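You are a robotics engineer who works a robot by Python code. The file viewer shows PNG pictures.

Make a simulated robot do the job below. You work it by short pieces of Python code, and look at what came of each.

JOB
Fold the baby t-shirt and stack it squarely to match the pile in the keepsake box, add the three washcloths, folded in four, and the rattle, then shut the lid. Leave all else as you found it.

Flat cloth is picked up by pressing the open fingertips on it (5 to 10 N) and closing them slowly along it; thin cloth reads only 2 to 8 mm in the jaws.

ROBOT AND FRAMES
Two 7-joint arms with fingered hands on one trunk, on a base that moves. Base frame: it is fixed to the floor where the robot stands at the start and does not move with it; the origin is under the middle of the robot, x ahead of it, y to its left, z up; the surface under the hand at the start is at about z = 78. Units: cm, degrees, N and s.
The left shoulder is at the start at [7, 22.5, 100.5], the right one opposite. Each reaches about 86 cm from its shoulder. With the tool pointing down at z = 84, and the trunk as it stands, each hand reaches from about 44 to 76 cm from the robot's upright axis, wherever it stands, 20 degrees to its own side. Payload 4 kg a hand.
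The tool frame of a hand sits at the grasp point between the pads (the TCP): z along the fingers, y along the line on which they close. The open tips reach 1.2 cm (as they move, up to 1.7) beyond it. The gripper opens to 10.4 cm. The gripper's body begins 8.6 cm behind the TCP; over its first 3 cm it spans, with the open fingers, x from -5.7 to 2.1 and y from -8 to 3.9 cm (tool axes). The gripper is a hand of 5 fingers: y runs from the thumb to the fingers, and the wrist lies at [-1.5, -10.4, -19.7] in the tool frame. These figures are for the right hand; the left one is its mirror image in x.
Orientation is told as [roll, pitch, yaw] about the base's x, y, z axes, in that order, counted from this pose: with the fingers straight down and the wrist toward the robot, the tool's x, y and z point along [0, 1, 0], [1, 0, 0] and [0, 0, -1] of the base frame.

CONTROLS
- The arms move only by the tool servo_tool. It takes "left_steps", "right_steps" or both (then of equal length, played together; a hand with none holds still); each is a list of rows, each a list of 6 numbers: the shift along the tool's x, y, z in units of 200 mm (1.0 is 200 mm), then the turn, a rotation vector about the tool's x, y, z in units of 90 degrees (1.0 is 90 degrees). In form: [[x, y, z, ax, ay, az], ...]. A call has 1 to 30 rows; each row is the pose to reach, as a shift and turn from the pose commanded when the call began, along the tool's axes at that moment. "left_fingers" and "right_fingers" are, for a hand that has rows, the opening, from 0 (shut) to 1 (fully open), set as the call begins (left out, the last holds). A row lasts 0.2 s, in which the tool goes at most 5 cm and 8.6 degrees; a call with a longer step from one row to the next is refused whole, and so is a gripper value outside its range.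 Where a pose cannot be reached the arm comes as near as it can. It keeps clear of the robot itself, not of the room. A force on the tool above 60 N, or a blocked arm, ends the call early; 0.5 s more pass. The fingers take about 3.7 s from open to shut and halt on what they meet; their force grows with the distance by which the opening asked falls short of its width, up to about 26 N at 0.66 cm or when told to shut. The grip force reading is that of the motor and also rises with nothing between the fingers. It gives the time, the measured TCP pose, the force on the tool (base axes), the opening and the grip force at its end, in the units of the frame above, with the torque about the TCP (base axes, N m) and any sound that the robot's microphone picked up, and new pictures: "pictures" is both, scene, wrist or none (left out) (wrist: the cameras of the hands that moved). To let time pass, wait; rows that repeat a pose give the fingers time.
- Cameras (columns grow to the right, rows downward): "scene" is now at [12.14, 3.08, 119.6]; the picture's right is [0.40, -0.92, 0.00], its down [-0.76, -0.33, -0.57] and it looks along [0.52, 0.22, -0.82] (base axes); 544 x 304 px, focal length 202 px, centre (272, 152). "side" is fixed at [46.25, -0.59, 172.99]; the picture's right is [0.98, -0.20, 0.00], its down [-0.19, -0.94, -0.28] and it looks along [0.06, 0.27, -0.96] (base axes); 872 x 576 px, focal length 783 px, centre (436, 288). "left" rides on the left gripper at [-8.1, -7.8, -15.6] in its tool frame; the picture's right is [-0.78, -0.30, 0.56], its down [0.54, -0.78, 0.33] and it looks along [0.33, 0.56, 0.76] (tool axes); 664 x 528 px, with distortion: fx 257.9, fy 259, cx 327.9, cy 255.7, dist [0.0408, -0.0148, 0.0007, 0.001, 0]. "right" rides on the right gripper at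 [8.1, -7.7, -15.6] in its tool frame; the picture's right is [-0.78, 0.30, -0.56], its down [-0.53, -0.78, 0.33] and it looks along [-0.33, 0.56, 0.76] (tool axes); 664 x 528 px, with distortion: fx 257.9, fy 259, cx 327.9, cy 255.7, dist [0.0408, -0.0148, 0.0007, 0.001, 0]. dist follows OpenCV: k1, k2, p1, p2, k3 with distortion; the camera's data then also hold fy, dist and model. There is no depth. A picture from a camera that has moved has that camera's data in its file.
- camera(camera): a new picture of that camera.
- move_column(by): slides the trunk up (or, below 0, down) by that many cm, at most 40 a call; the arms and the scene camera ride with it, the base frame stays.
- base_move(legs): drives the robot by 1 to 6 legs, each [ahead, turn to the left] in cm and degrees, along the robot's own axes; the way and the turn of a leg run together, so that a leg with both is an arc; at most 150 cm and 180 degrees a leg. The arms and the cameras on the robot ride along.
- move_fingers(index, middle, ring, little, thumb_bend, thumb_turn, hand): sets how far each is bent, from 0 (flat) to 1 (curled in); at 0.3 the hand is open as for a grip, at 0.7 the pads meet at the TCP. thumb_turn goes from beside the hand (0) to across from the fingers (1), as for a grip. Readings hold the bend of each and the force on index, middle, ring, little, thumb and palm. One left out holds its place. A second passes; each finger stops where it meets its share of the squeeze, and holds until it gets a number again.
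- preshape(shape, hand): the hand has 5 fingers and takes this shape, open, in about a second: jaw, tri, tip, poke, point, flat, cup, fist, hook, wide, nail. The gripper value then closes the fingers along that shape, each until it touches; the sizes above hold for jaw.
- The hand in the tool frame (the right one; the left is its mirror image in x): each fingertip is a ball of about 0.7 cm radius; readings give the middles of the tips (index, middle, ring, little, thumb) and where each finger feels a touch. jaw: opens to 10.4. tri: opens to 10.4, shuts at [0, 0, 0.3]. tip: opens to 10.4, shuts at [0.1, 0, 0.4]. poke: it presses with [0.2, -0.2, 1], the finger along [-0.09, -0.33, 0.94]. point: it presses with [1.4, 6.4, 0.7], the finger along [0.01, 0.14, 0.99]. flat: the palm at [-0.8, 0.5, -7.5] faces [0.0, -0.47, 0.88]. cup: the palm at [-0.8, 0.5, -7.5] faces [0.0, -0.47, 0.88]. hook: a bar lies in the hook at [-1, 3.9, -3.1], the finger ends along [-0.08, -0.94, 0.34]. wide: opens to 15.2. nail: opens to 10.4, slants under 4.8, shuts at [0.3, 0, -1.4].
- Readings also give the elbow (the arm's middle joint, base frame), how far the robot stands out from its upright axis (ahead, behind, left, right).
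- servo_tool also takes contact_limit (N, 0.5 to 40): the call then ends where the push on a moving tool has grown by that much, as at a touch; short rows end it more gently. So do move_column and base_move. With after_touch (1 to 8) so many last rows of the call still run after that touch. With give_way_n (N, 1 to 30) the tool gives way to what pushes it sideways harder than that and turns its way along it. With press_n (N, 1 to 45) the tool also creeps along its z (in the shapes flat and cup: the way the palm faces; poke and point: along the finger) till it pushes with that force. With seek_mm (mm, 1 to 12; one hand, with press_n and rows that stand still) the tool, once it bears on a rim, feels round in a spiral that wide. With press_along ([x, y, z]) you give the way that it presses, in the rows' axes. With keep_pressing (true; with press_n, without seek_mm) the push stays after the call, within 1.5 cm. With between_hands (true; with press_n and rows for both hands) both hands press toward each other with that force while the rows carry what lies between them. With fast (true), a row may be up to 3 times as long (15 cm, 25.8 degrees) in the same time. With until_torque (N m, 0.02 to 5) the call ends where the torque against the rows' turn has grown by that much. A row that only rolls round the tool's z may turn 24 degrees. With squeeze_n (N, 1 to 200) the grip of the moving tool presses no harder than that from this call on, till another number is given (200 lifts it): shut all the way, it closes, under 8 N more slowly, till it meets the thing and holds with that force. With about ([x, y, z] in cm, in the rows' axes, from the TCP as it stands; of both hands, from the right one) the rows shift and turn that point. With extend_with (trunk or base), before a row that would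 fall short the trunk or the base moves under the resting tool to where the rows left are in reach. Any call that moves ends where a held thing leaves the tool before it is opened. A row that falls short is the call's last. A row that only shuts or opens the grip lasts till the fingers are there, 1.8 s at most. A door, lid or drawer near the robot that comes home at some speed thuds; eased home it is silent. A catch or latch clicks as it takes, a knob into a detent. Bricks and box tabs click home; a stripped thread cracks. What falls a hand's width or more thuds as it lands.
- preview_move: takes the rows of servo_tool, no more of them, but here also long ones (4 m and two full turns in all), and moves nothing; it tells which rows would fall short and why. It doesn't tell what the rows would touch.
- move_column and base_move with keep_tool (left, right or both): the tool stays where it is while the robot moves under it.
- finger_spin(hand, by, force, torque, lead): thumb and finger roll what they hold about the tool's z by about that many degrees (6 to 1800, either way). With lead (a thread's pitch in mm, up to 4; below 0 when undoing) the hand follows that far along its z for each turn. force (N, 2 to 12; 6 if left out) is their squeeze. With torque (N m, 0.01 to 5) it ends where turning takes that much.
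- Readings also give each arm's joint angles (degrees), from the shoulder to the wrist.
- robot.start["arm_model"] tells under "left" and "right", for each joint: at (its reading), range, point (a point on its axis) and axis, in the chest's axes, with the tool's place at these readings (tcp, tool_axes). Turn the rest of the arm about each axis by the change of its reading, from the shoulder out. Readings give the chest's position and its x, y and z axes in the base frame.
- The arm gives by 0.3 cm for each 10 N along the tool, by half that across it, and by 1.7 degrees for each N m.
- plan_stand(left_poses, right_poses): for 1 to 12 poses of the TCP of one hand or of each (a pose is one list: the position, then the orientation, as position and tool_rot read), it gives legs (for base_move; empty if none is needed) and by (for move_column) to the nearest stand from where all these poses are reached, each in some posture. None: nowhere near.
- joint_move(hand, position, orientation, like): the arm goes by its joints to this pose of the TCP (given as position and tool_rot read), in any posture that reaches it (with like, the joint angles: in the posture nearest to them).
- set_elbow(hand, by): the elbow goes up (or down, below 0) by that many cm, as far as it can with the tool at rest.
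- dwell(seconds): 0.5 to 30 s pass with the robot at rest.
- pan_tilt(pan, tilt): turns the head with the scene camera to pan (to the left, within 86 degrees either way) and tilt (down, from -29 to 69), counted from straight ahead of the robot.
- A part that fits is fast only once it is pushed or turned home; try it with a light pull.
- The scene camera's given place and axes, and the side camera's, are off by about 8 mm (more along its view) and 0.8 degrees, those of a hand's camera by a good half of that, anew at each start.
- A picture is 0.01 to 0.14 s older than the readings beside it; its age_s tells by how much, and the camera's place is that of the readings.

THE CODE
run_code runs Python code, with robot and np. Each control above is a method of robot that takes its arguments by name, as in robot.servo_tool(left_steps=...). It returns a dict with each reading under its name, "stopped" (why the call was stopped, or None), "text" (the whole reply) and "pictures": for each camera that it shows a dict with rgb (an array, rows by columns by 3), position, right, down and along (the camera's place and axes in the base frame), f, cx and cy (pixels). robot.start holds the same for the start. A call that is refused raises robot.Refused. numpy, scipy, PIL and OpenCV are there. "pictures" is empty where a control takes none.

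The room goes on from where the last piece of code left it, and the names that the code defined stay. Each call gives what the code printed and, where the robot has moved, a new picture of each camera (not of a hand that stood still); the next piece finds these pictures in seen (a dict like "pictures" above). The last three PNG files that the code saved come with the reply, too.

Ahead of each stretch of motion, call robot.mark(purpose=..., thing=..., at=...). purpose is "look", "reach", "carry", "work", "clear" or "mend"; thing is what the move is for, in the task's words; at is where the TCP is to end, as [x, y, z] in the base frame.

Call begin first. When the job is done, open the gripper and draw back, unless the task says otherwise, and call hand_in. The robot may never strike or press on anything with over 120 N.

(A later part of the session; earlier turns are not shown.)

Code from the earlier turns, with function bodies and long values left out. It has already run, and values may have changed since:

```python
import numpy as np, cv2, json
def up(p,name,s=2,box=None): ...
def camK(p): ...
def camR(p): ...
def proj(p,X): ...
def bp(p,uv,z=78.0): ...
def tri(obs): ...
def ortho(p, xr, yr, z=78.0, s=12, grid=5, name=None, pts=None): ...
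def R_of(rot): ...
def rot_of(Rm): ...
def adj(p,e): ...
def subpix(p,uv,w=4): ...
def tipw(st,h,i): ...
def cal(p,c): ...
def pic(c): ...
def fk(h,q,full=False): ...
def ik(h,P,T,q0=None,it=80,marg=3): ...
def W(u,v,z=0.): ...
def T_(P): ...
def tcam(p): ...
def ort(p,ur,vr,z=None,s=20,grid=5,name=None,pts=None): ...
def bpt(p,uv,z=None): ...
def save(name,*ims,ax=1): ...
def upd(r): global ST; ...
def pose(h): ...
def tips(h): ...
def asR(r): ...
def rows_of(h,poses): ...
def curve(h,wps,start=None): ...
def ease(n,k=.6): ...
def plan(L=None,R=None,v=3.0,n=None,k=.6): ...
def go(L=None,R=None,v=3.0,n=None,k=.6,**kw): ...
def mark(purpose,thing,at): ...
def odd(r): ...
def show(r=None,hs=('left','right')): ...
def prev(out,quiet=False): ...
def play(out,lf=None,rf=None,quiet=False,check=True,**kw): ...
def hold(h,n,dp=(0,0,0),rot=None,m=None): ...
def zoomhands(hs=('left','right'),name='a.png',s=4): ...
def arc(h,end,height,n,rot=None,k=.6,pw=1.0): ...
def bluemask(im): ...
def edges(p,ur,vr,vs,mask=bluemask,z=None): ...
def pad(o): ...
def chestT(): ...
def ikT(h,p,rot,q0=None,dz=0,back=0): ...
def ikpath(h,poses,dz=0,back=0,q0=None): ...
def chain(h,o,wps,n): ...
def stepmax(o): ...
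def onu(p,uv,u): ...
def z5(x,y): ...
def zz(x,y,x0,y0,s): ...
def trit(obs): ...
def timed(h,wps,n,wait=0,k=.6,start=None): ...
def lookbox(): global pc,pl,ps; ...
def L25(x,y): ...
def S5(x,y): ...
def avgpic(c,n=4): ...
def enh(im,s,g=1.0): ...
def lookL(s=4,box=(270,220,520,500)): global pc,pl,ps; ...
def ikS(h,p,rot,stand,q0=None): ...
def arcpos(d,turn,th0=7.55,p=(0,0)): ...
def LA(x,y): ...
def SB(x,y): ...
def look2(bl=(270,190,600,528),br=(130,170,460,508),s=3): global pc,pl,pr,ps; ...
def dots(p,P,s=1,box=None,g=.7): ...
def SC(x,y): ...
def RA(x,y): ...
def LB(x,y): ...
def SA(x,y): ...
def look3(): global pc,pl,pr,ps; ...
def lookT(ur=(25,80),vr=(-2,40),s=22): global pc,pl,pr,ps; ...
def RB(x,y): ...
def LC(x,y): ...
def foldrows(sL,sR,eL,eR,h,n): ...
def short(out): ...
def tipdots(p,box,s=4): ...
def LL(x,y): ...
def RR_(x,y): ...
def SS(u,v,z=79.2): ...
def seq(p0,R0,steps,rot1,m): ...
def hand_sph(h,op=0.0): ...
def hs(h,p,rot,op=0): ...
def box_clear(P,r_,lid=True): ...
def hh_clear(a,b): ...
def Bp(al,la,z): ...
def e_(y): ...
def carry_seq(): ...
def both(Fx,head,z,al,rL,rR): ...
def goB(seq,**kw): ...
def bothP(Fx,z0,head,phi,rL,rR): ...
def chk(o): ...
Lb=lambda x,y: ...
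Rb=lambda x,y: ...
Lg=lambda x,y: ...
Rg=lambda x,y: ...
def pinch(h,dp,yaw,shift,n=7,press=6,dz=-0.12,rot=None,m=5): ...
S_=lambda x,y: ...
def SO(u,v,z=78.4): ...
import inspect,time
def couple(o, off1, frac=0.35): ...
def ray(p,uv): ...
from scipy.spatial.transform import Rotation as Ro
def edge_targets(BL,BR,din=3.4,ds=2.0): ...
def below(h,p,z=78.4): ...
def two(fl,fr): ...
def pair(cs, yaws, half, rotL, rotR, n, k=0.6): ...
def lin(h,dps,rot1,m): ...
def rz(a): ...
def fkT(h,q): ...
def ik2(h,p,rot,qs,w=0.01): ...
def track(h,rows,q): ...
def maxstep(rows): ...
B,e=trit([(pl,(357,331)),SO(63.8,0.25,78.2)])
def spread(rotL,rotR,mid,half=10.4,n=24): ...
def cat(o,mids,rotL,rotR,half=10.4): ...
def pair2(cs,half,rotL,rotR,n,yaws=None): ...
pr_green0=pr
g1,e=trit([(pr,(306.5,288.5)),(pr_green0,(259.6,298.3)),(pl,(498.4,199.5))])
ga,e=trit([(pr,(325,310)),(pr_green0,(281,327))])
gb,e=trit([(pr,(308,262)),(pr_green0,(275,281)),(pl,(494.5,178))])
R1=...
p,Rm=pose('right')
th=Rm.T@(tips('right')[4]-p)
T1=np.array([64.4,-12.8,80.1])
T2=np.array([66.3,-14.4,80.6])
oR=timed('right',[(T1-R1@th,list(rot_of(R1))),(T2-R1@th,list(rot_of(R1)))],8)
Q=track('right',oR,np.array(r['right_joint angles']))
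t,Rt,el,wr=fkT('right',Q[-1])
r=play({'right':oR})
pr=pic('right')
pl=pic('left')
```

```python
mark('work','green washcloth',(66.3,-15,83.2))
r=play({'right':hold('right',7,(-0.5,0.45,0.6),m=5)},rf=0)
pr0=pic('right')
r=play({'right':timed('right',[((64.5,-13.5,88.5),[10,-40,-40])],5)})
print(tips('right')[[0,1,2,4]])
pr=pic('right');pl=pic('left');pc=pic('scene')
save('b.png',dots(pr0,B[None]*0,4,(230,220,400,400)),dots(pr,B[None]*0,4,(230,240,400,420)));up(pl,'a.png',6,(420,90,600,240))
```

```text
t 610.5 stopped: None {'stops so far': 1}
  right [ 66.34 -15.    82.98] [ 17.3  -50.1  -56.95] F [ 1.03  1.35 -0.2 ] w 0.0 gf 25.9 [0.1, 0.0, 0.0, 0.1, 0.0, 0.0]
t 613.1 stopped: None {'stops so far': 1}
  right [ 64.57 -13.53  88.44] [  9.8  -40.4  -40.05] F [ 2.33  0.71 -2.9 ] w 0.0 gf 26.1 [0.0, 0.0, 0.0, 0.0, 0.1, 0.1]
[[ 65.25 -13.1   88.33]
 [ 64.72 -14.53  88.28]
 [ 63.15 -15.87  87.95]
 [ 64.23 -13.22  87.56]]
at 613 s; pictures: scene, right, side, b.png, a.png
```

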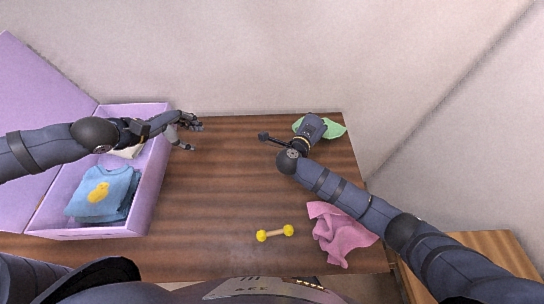

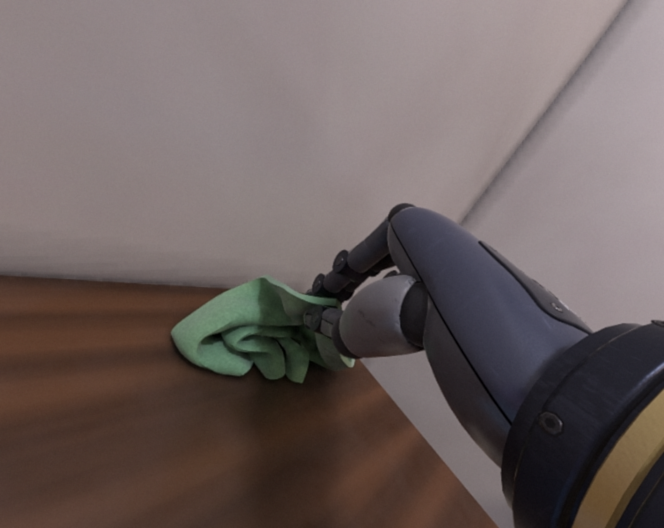

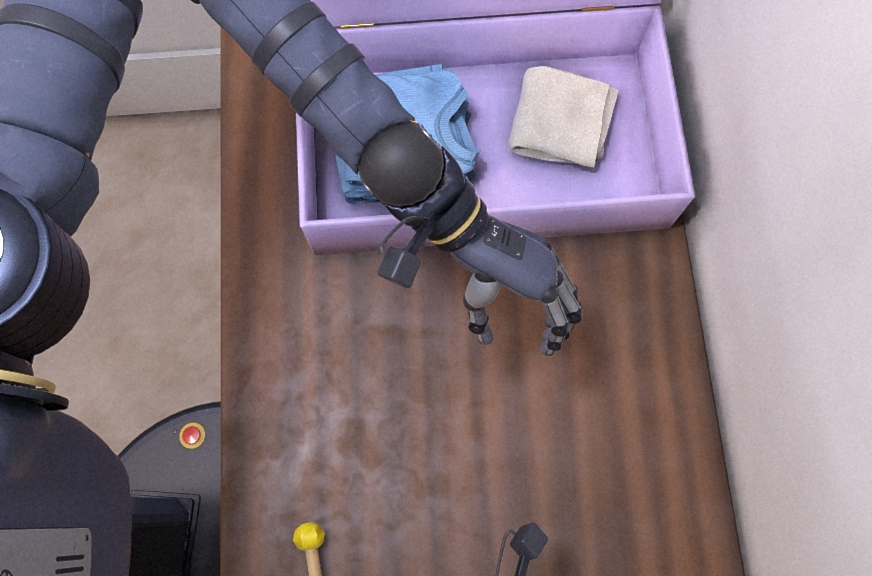

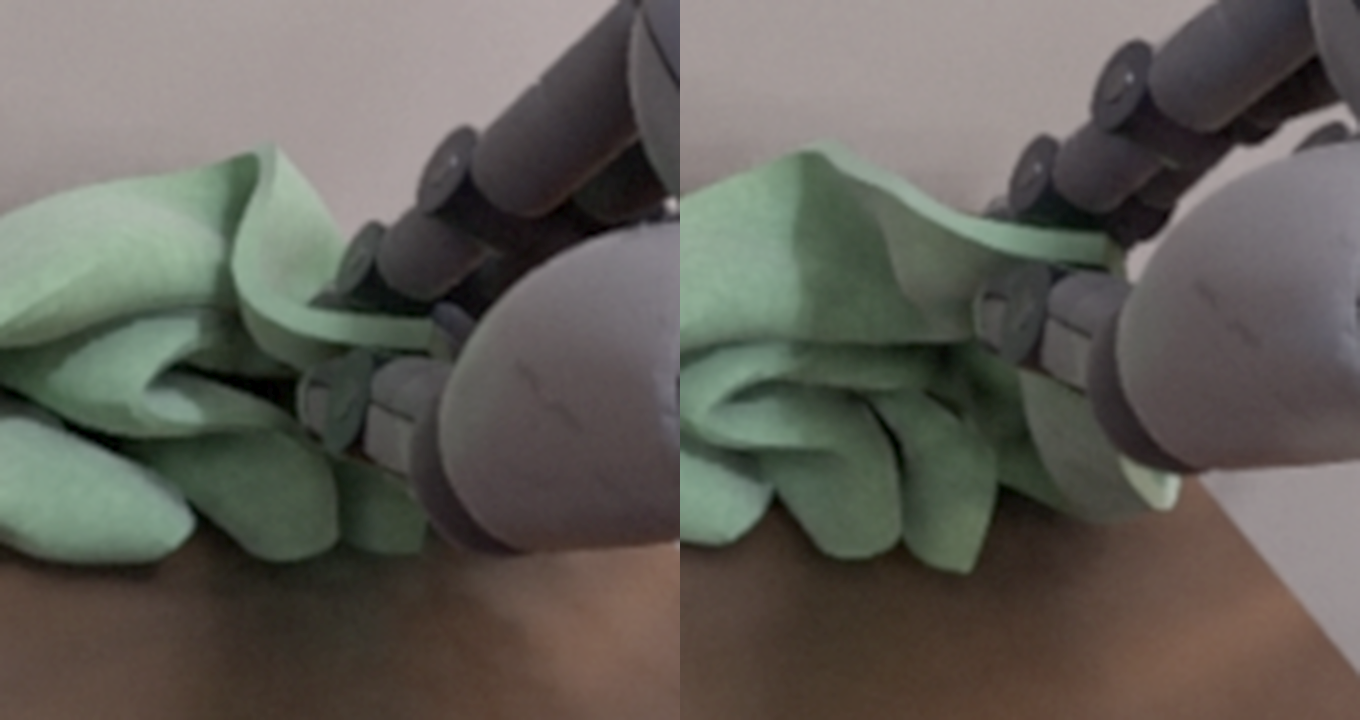

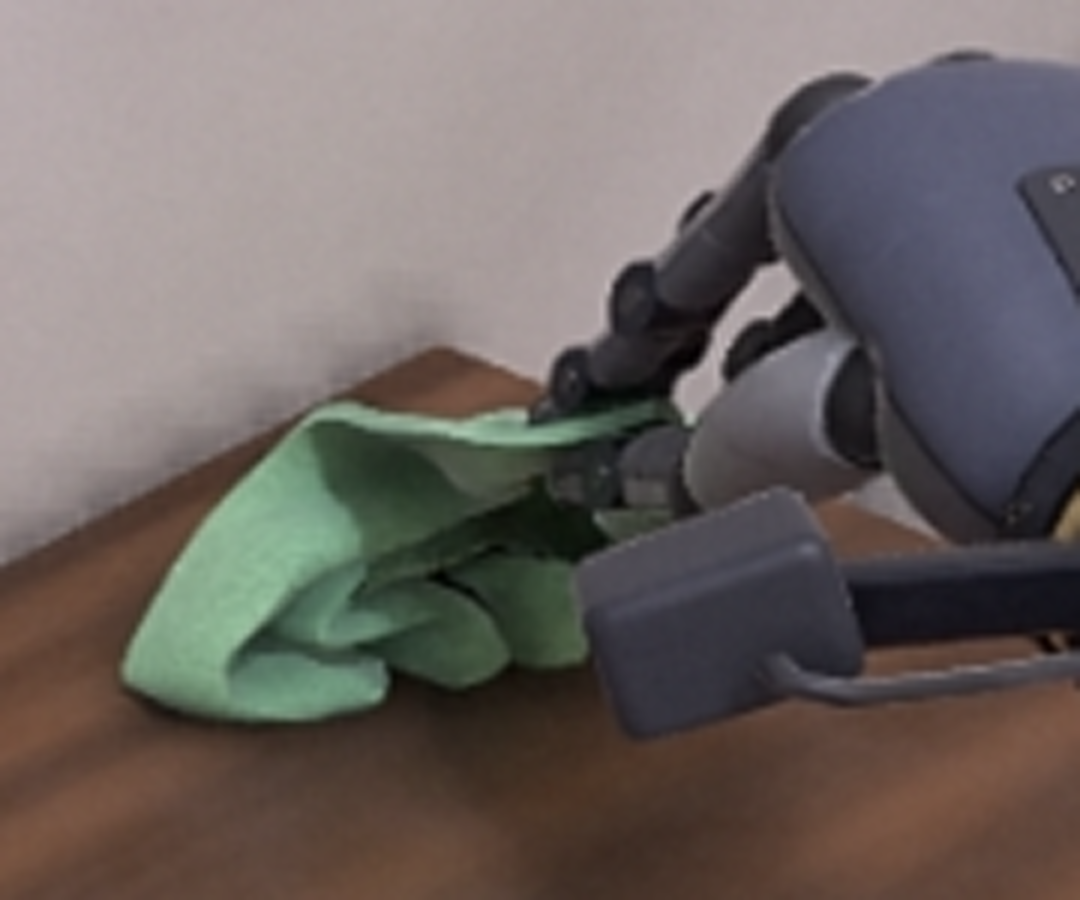

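```python
oR=timed('right',[((62.5,-11,98),[10,-34,-25]),((59,-5,108),[12,-28,-5]),((56,2,112.3),[15,-25,8])],17)
o=two(hold('left',17),oR);chk(o);print(short(o),maxstep(oR))
mark('carry','green washcloth',(56,2,112.3))
r=play({'right':oR})
print(r['left_joint angles'],r['right_joint angles'])
time.sleep(3)
lookT((35,70),(-3,30),24)
up(pl,'b.png',2,(250,0,664,420));up(pr,'c.png',2,(100,200,450,528));up(pc,'a.png',6,(200,50,340,200))
```

```text
hh 17.0 box [np.float64(13.8), np.float64(13.9)]
OK (np.float64(4.269354951706649), np.float64(2.4636052147009218))
t 616.9 stopped: None {'stops so far': 1}
  right [ 56.07   1.94 112.44] [ 15.3  -24.9    7.65] F [-0.49  0.64 -1.1 ] w 0.0 gf 26.3 [0.0, 0.1, 0.0, 0.0, 0.1, 0.0]
[83.9, 88.1, -107.9, 126.7, 54.8, -20.6, 60.3] [53.8, 11.8, -50.7, 126.2, 17.9, -91.7, 57.5]
at 621 s; pictures: scene, right, side, b.png, c.png, a.png
```

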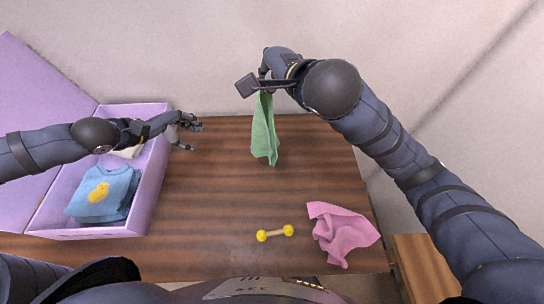

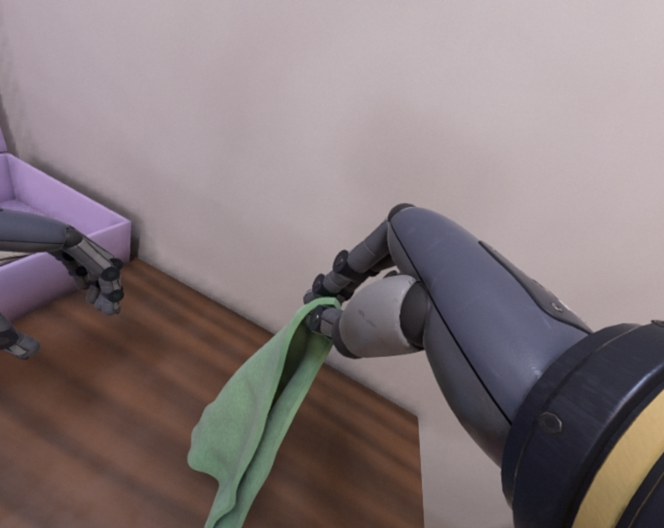

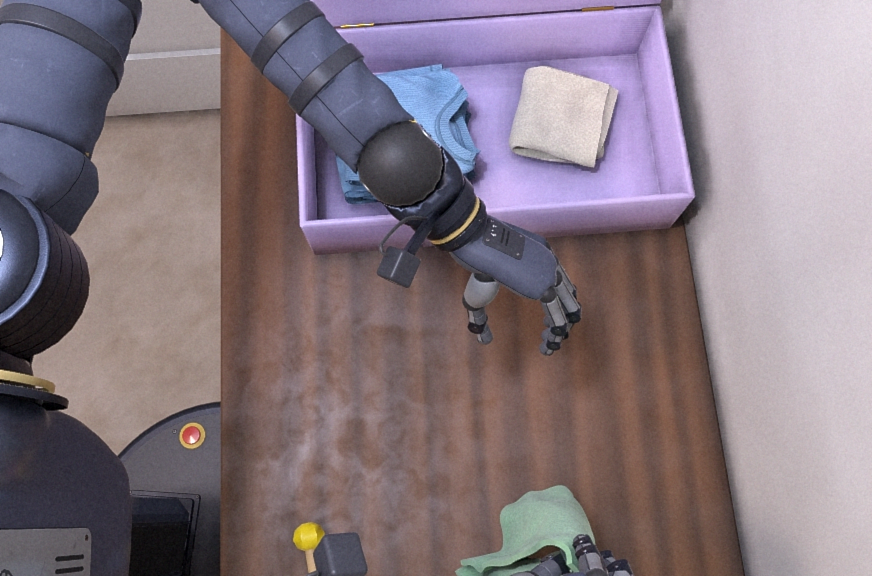

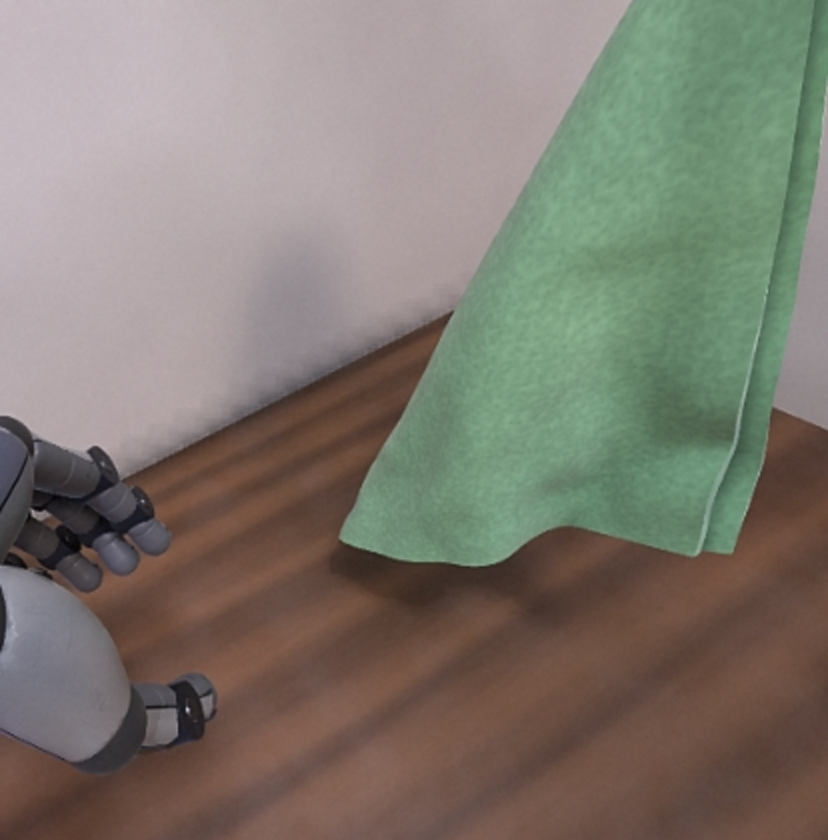

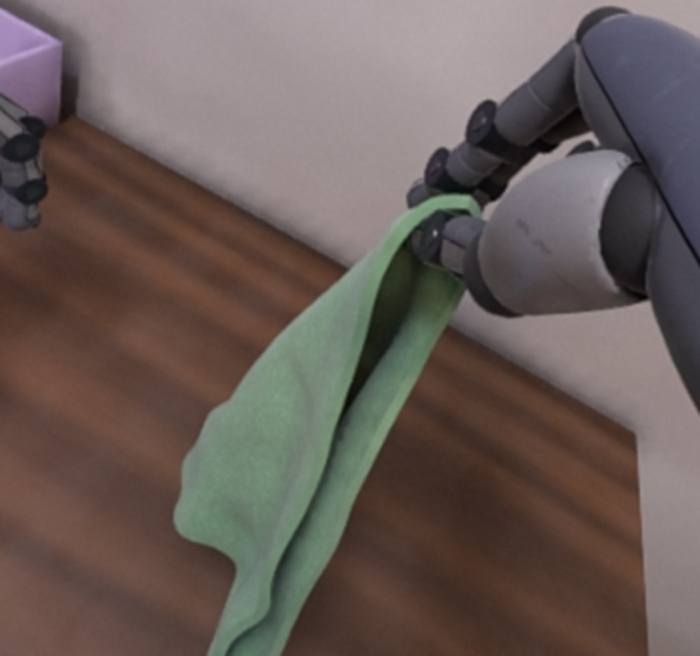

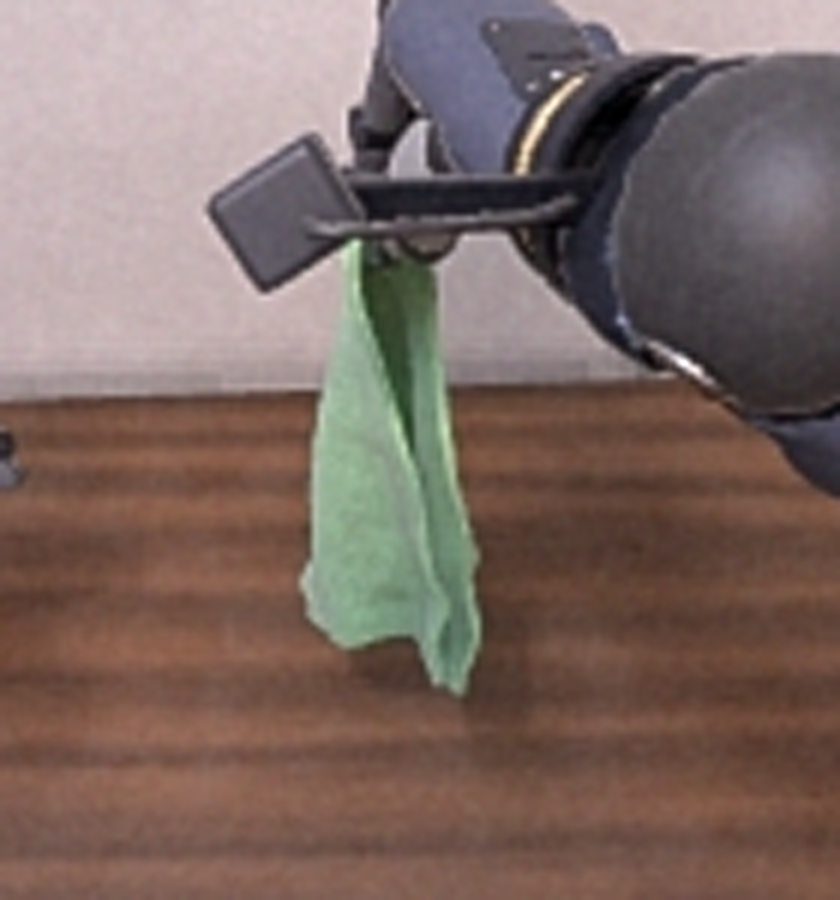

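```python
import time
pc=avgpic('scene',4);pl=avgpic('left',4);pr=avgpic('right',4);ps=avgpic('side',4)
save('a.png',enh(pc['rgb'],2,.7))
save('b.png',enh(pl['rgb'],1.5,.7),enh(pr['rgb'],1.5,.7))
save('c.png',enh(ps['rgb'][250:576,250:750],3,.7))
print(pose('left')[0],pose('right')[0])
```

```text
[54.95 21.97 96.  ] [ 56.07   1.94 112.44]
at 622 s; pictures: a.png, b.png, c.png
```

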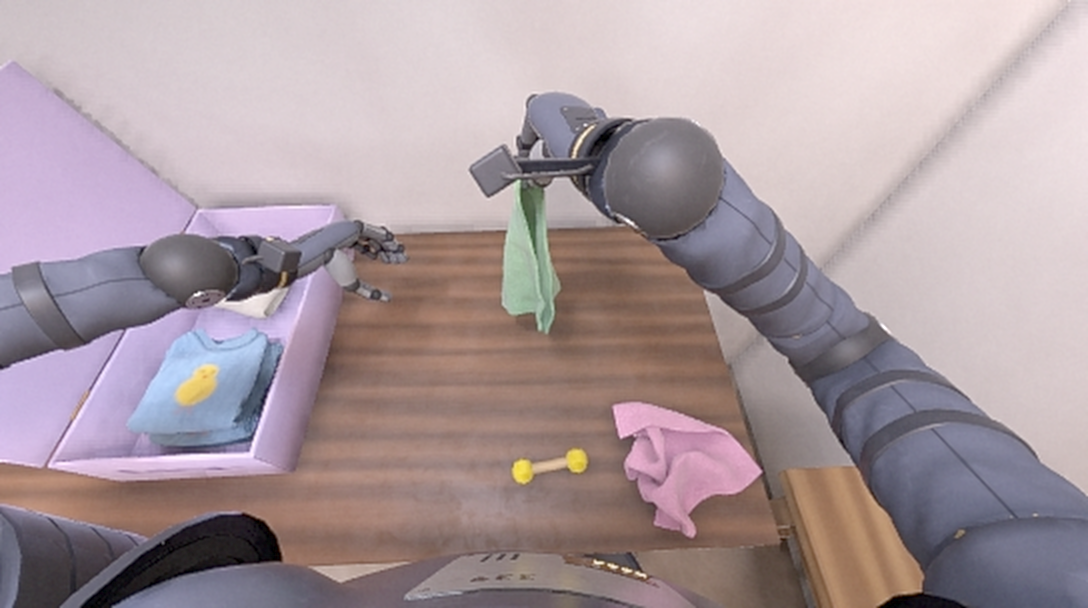

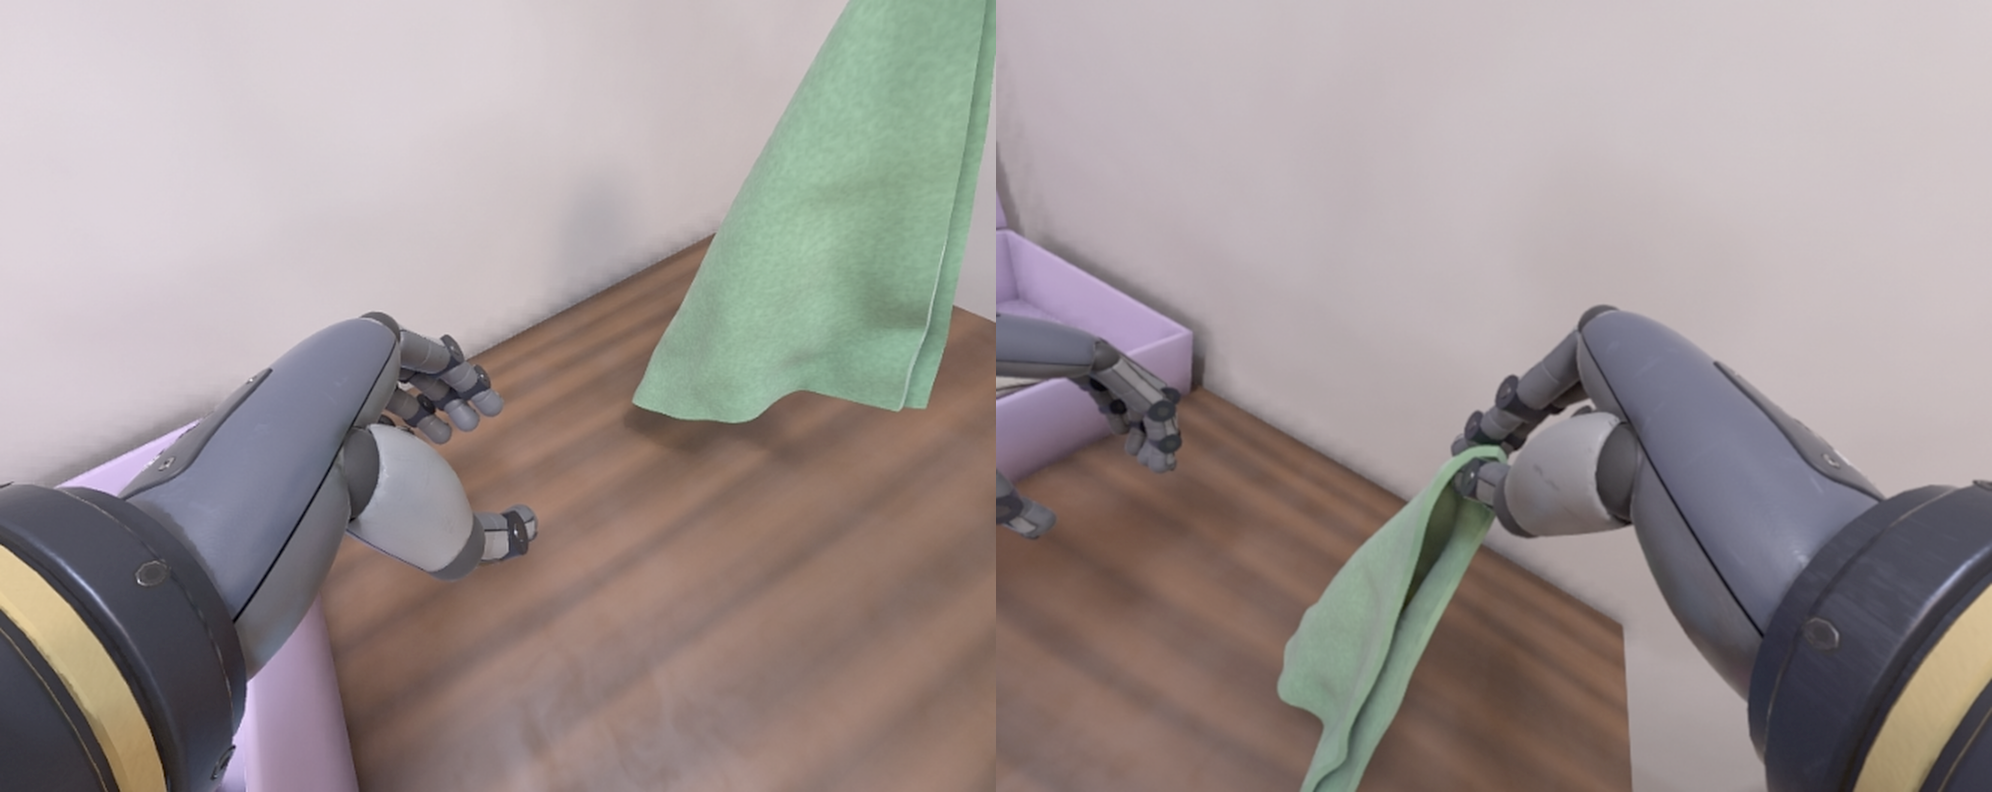

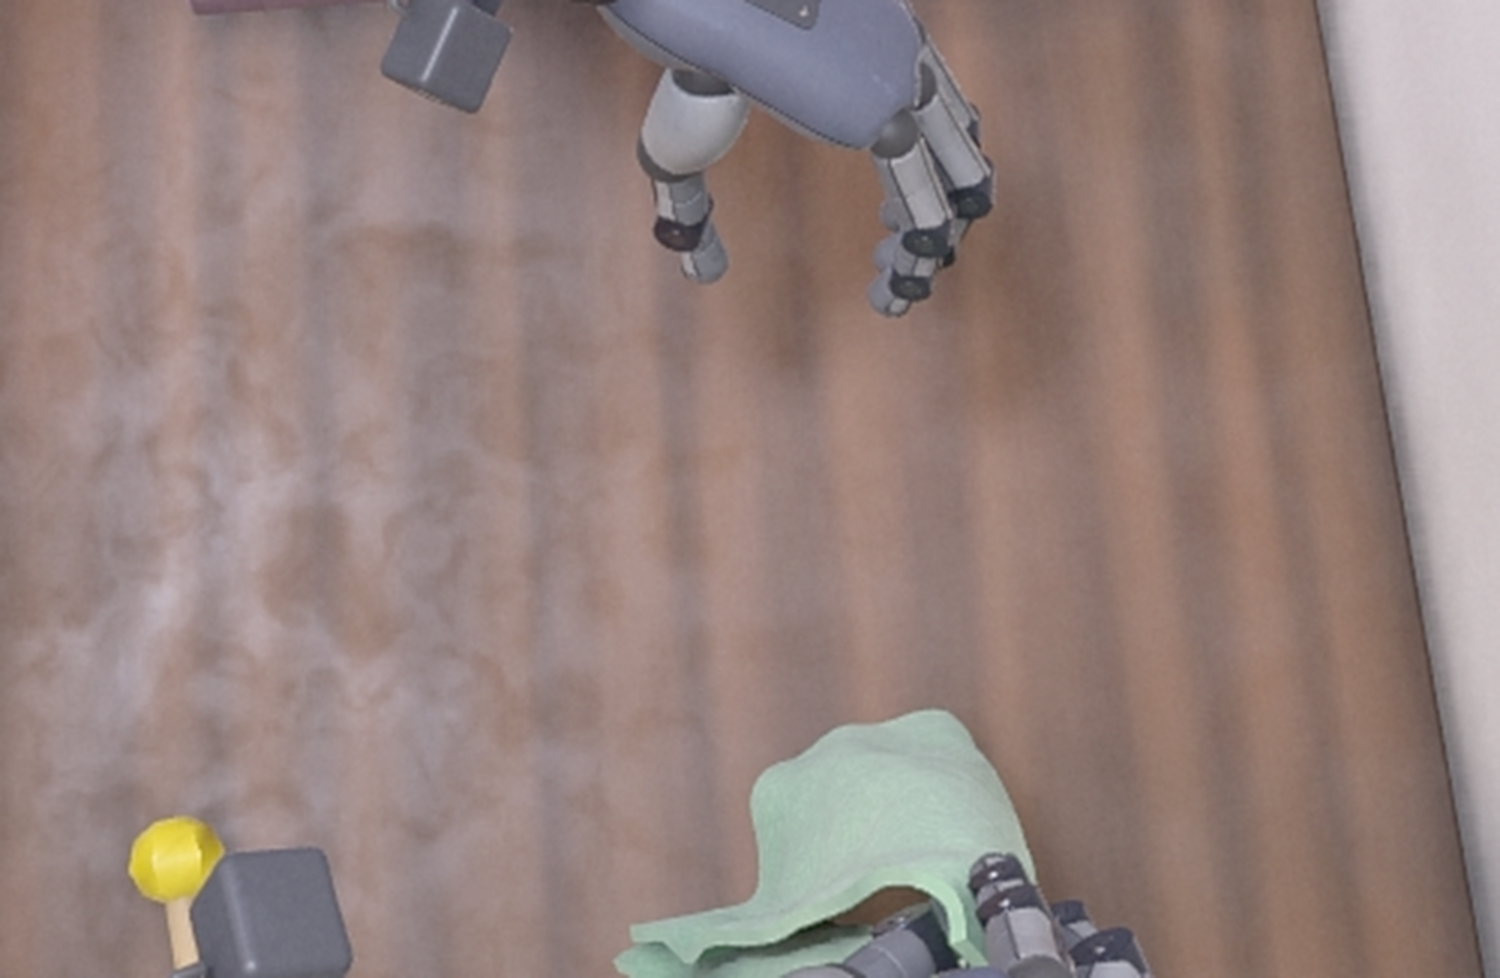

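```python
print(trit([(pl,(600.7,274)),(ps,(460.7,559.3))]))
print(trit([(pl,(618.7,272)),(ps,(455.7,570.7))]))
print(trit([(pl,(422,268)),(ps,(563,487))]))
save('a.png',enh(pc['rgb'][80:180,235:300],9,.7),enh(pl['rgb'][150:300,520:664],6,.7))
save('b.png',enh(ps['rgb'][470:576,440:620],8,.7))
save('c.png',enh(pr['rgb'][280:528,170:380],4,.7))
```

```text
(array([47.73,  1.14, 91.26]), [[0.6, 0.3], [0.4, -0.1]])
(array([47.14,  0.12, 91.4 ]), [[0.5, 0.3], [0.3, -0.1]])
(array([59.9 ,  7.5 , 83.96]), [[1.7, 0.7], [1.6, -1.3]])
at 622 s; pictures: a.png, b.png, c.png
```

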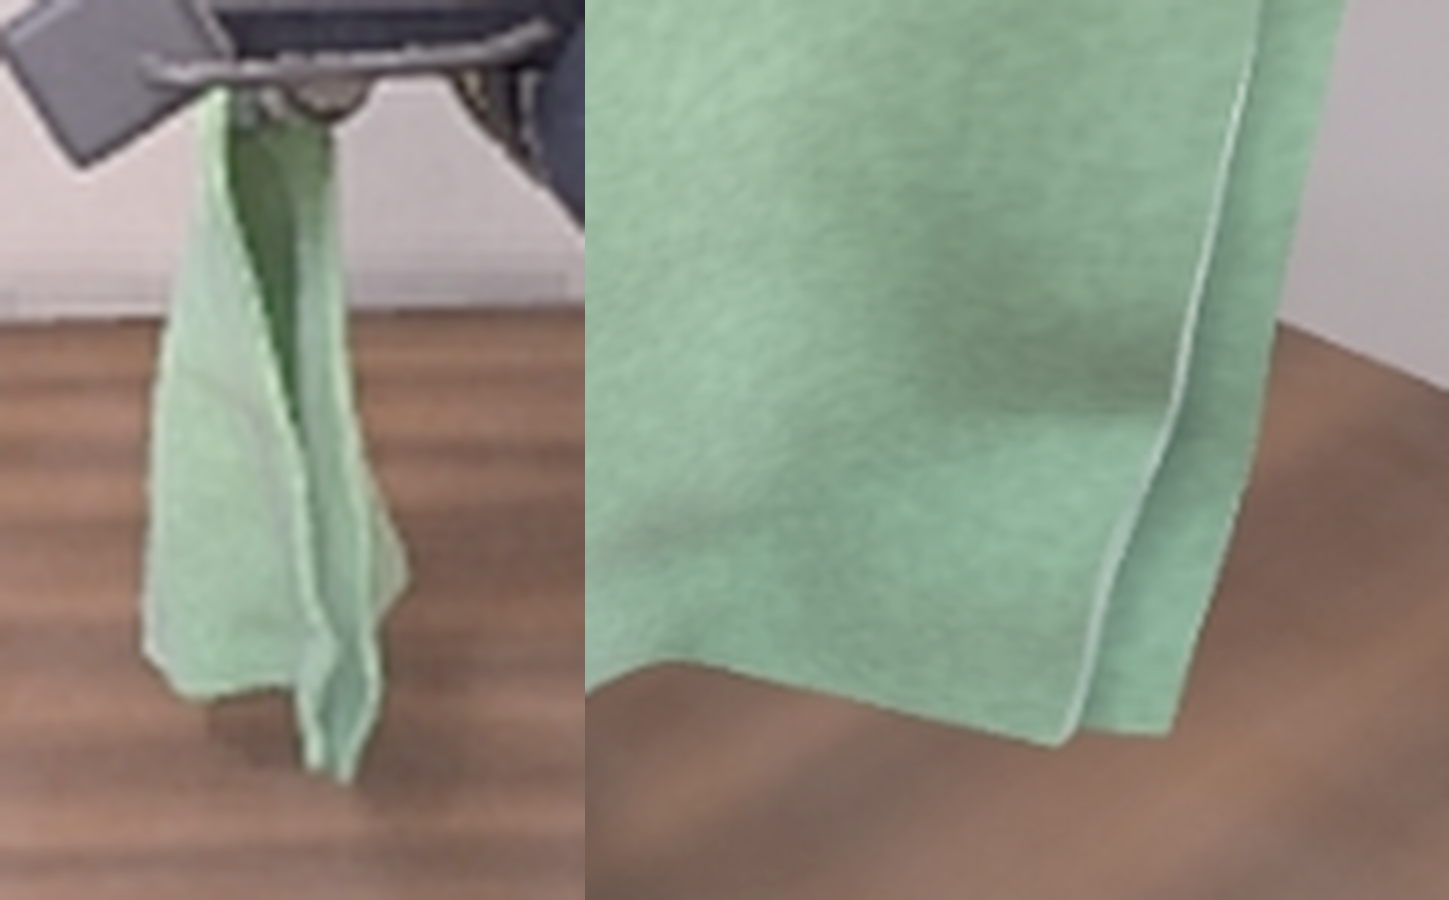

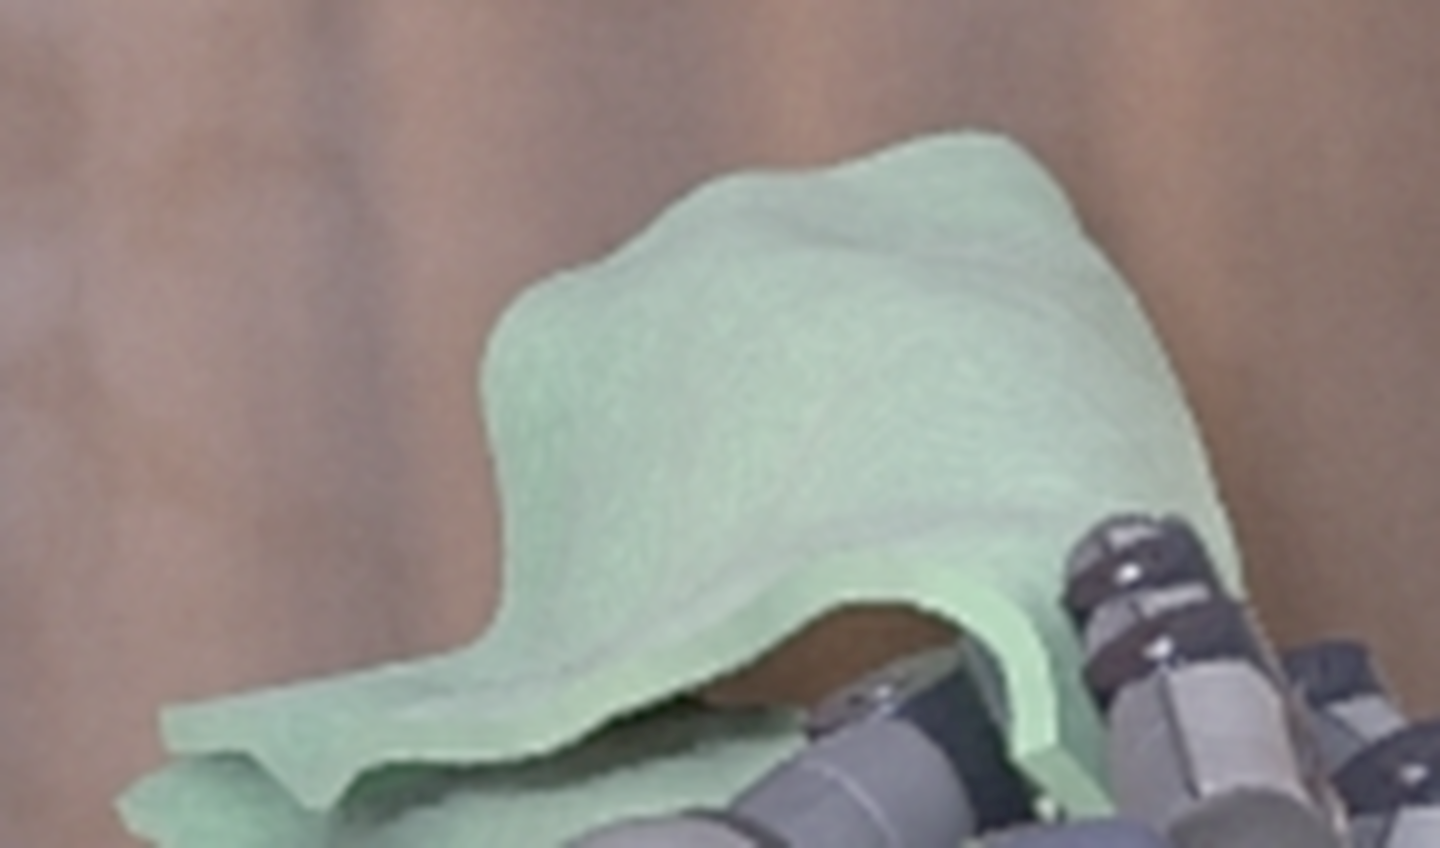

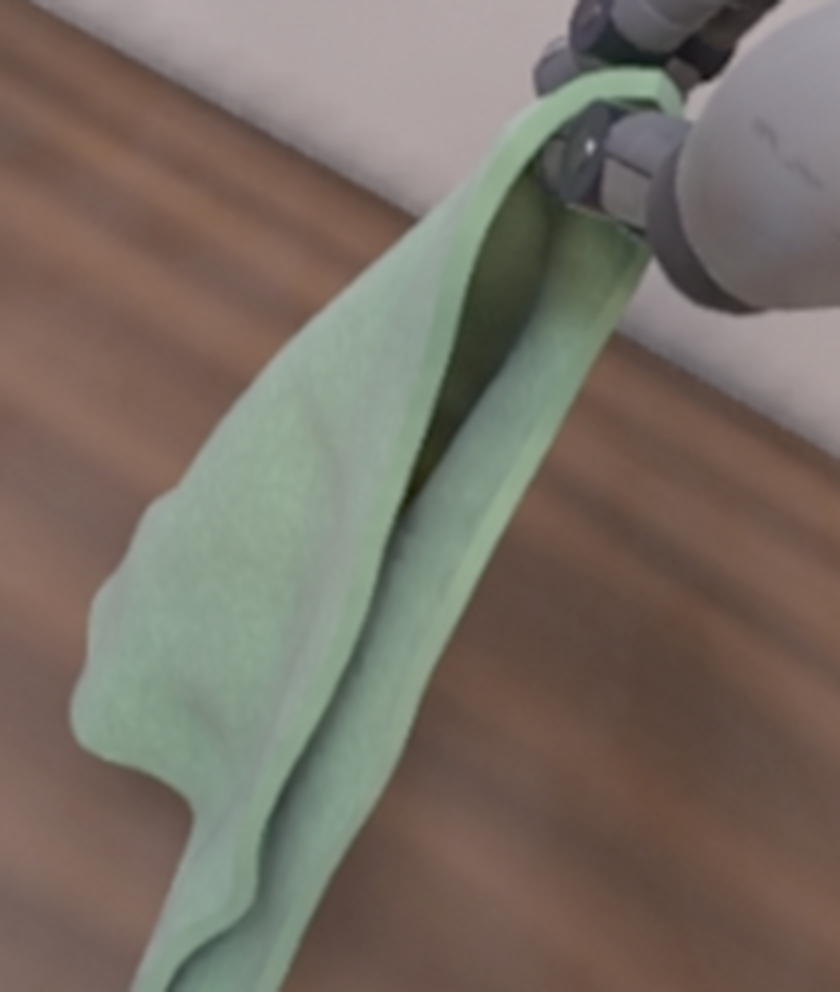

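```python
qL=np.array([83.9,88.1,-107.9,126.7,54.8,-20.6,60.3]);qR=np.array([53.8,11.8,-50.7,126.2,17.9,-91.7,57.5])
print(np.array(robot.start['arm_model']['left']['range']).tolist());print(np.array(robot.start['arm_model']['right']['range']).tolist())
for pR,rR in [((61,2,112.4),[45,-12,-45]),((61,0,112.4),[45,-5,-35]),((62,0,112.4),[50,-5,-55])]:
    rows=timed('right',[(pR,rR)],14);Q=track('right',rows,qR);print(pR,rR,np.round(Q[-1]),short({'right':rows}),np.round(fkT('right',Q[-1])[2]))
for pL,rL in [((53,17,95),[-65,0,15]),((53,13,93),[-72,0,30]),((54,9,93),[-72,0,45]),((54,9,93),[-60,0,45]),((54,9,93),[-72,0,60])]:
    rows=timed('left',[(pL,rL)],14);Q=track('left',rows,qL);print(pL,rL,np.round(Q[-1]),short({'left':rows}),np.round(fkT('left',Q[-1])[2]),np.round(fkT('left',Q[-1])[3]))
```

```text
[[-66.0, 170.0], [-23.0, 147.0], [-147.0, 147.0], [2.0, 144.0], [-164.0, 164.0], [-115.0, 115.0], [-172.0, 172.0]]
[[-66.0, 170.0], [-23.0, 147.0], [-147.0, 147.0], [2.0, 144.0], [-164.0, 164.0], [-115.0, 115.0], [-172.0, 172.0]]
(61, 2, 112.4) [45, -12, -45] [  46.   -4.  -51.  115.  -17. -105.   94.] OK [ 35. -20. 101.]
(61, 0, 112.4) [45, -5, -35] [  45.    1.  -42.  119.    1. -100.   88.] OK [ 35. -24. 100.]
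(62, 0, 112.4) [50, -5, -55] [  44.   -6.  -48.  114.  -21. -107.  101.] OK [ 35. -19. 100.]
(53, 17, 95) [-65, 0, 15] [-11.  78. -30. 130. -38. -20. 172.] OK [ 21.  55. 114.] [ 38.  32. 102.]
(53, 13, 93) [-72, 0, 30] [ -1.  62. -48. 130. -46. -44. 172.] OK [ 22.  52. 106.] [34. 24. 98.]
(54, 9, 93) [-72, 0, 45] [ 26.  50. -80. 130. -43. -79. 172.] OK [ 30.  46. 102.] [33. 15. 98.]
(54, 9, 93) [-60, 0, 45] [ 47.  50. -97. 134. -24. -90. 169.] OK [ 37.  45. 107.] [ 34.  14. 102.]
(54, 9, 93) [-72, 0, 60] [  30.   39.  -85.  127.  -42. -101.  172.] OK [33. 41. 99.] [32. 10. 98.]
at 622 s; pictures: scene, side
```

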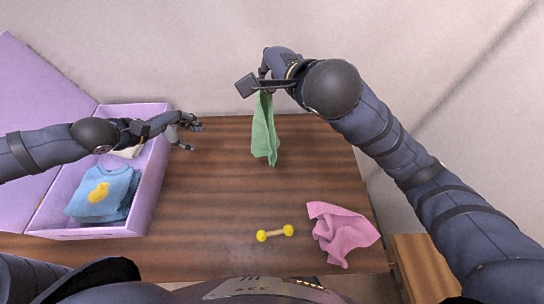

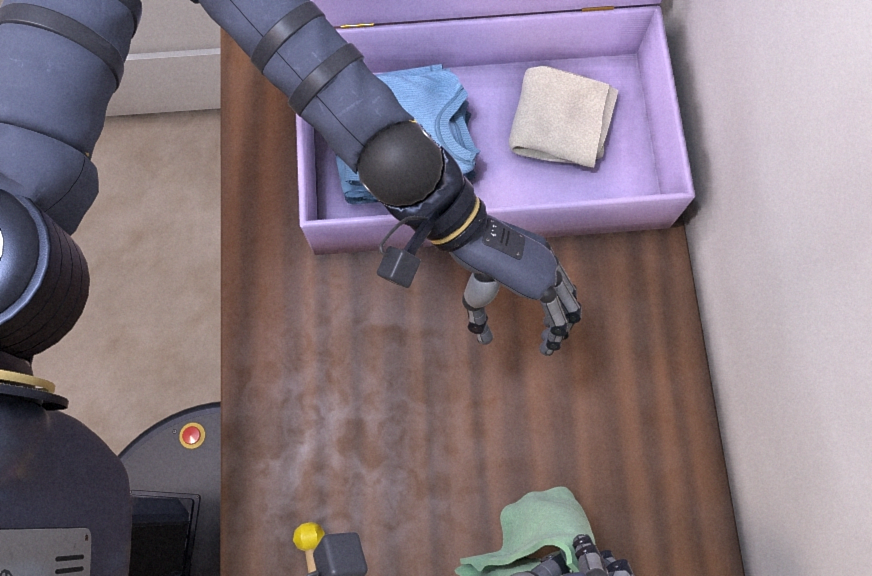

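```python
o=two(timed('left',[((53,19,95),[-50,-3,20])],14),timed('right',[((63,3,112.4),[45,-8,-45])],14))
print(np.round(track('left',o['left'],qL)[-1]),np.round(track('right',o['right'],qR)[-1]),maxstep(o['left']),maxstep(o['right']),short(o));chk(o)
mark('reach','green washcloth',(53,19,95))
r=play(o,lf=0.3)
print(r['left_joint angles'],r['right_joint angles'])
pc=avgpic('scene',3);pl=avgpic('left',3);pr=avgpic('right',3);ps=avgpic('side',3)
save('a.png',enh(pc['rgb'][40:220,180:380],6,.7))
save('b.png',enh(pl['rgb'],1.5,.7),enh(pr['rgb'],1.5,.7))
save('c.png',enh(ps['rgb'][300:576,350:750],4,.7))
```

```text
[  69.   85. -110.  137.  -19.  -39.  156.] [  48.   -7.  -49.  110.  -13. -103.   95.] (np.float64(3.4513182689732487), np.float64(0.3411324601785672)) (np.float64(5.034113790654633), np.float64(0.6478112787466108)) OK
hh 18.8 box [np.float64(11.9), np.float64(15.3)]
t 625.3 stopped: None {'stops so far': 1}
  left [53.04 18.95 95.07] [-50.3   -2.8   20.15] F [-1.06  0.36  0.8 ] w 3.16 gf 0.0 [0.0, 0.0, 0.0, 0.0, 0.0, 0.1]
  right [ 62.93   2.97 112.4 ] [ 44.8   -7.8  -44.65] F [ 0.4   0.05 -1.2 ] w 0.0 gf 26.2 [0.1, 0.0, 0.0, 0.0, 0.0, 0.1]
[67.5, 85.0, -108.9, 137.0, -18.8, -38.9, 156.6] [54.6, -0.8, -54.8, 110.3, -4.5, -104.8, 104.4]
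at 626 s; pictures: scene, right, left, side, a.png, b.png, c.png
```

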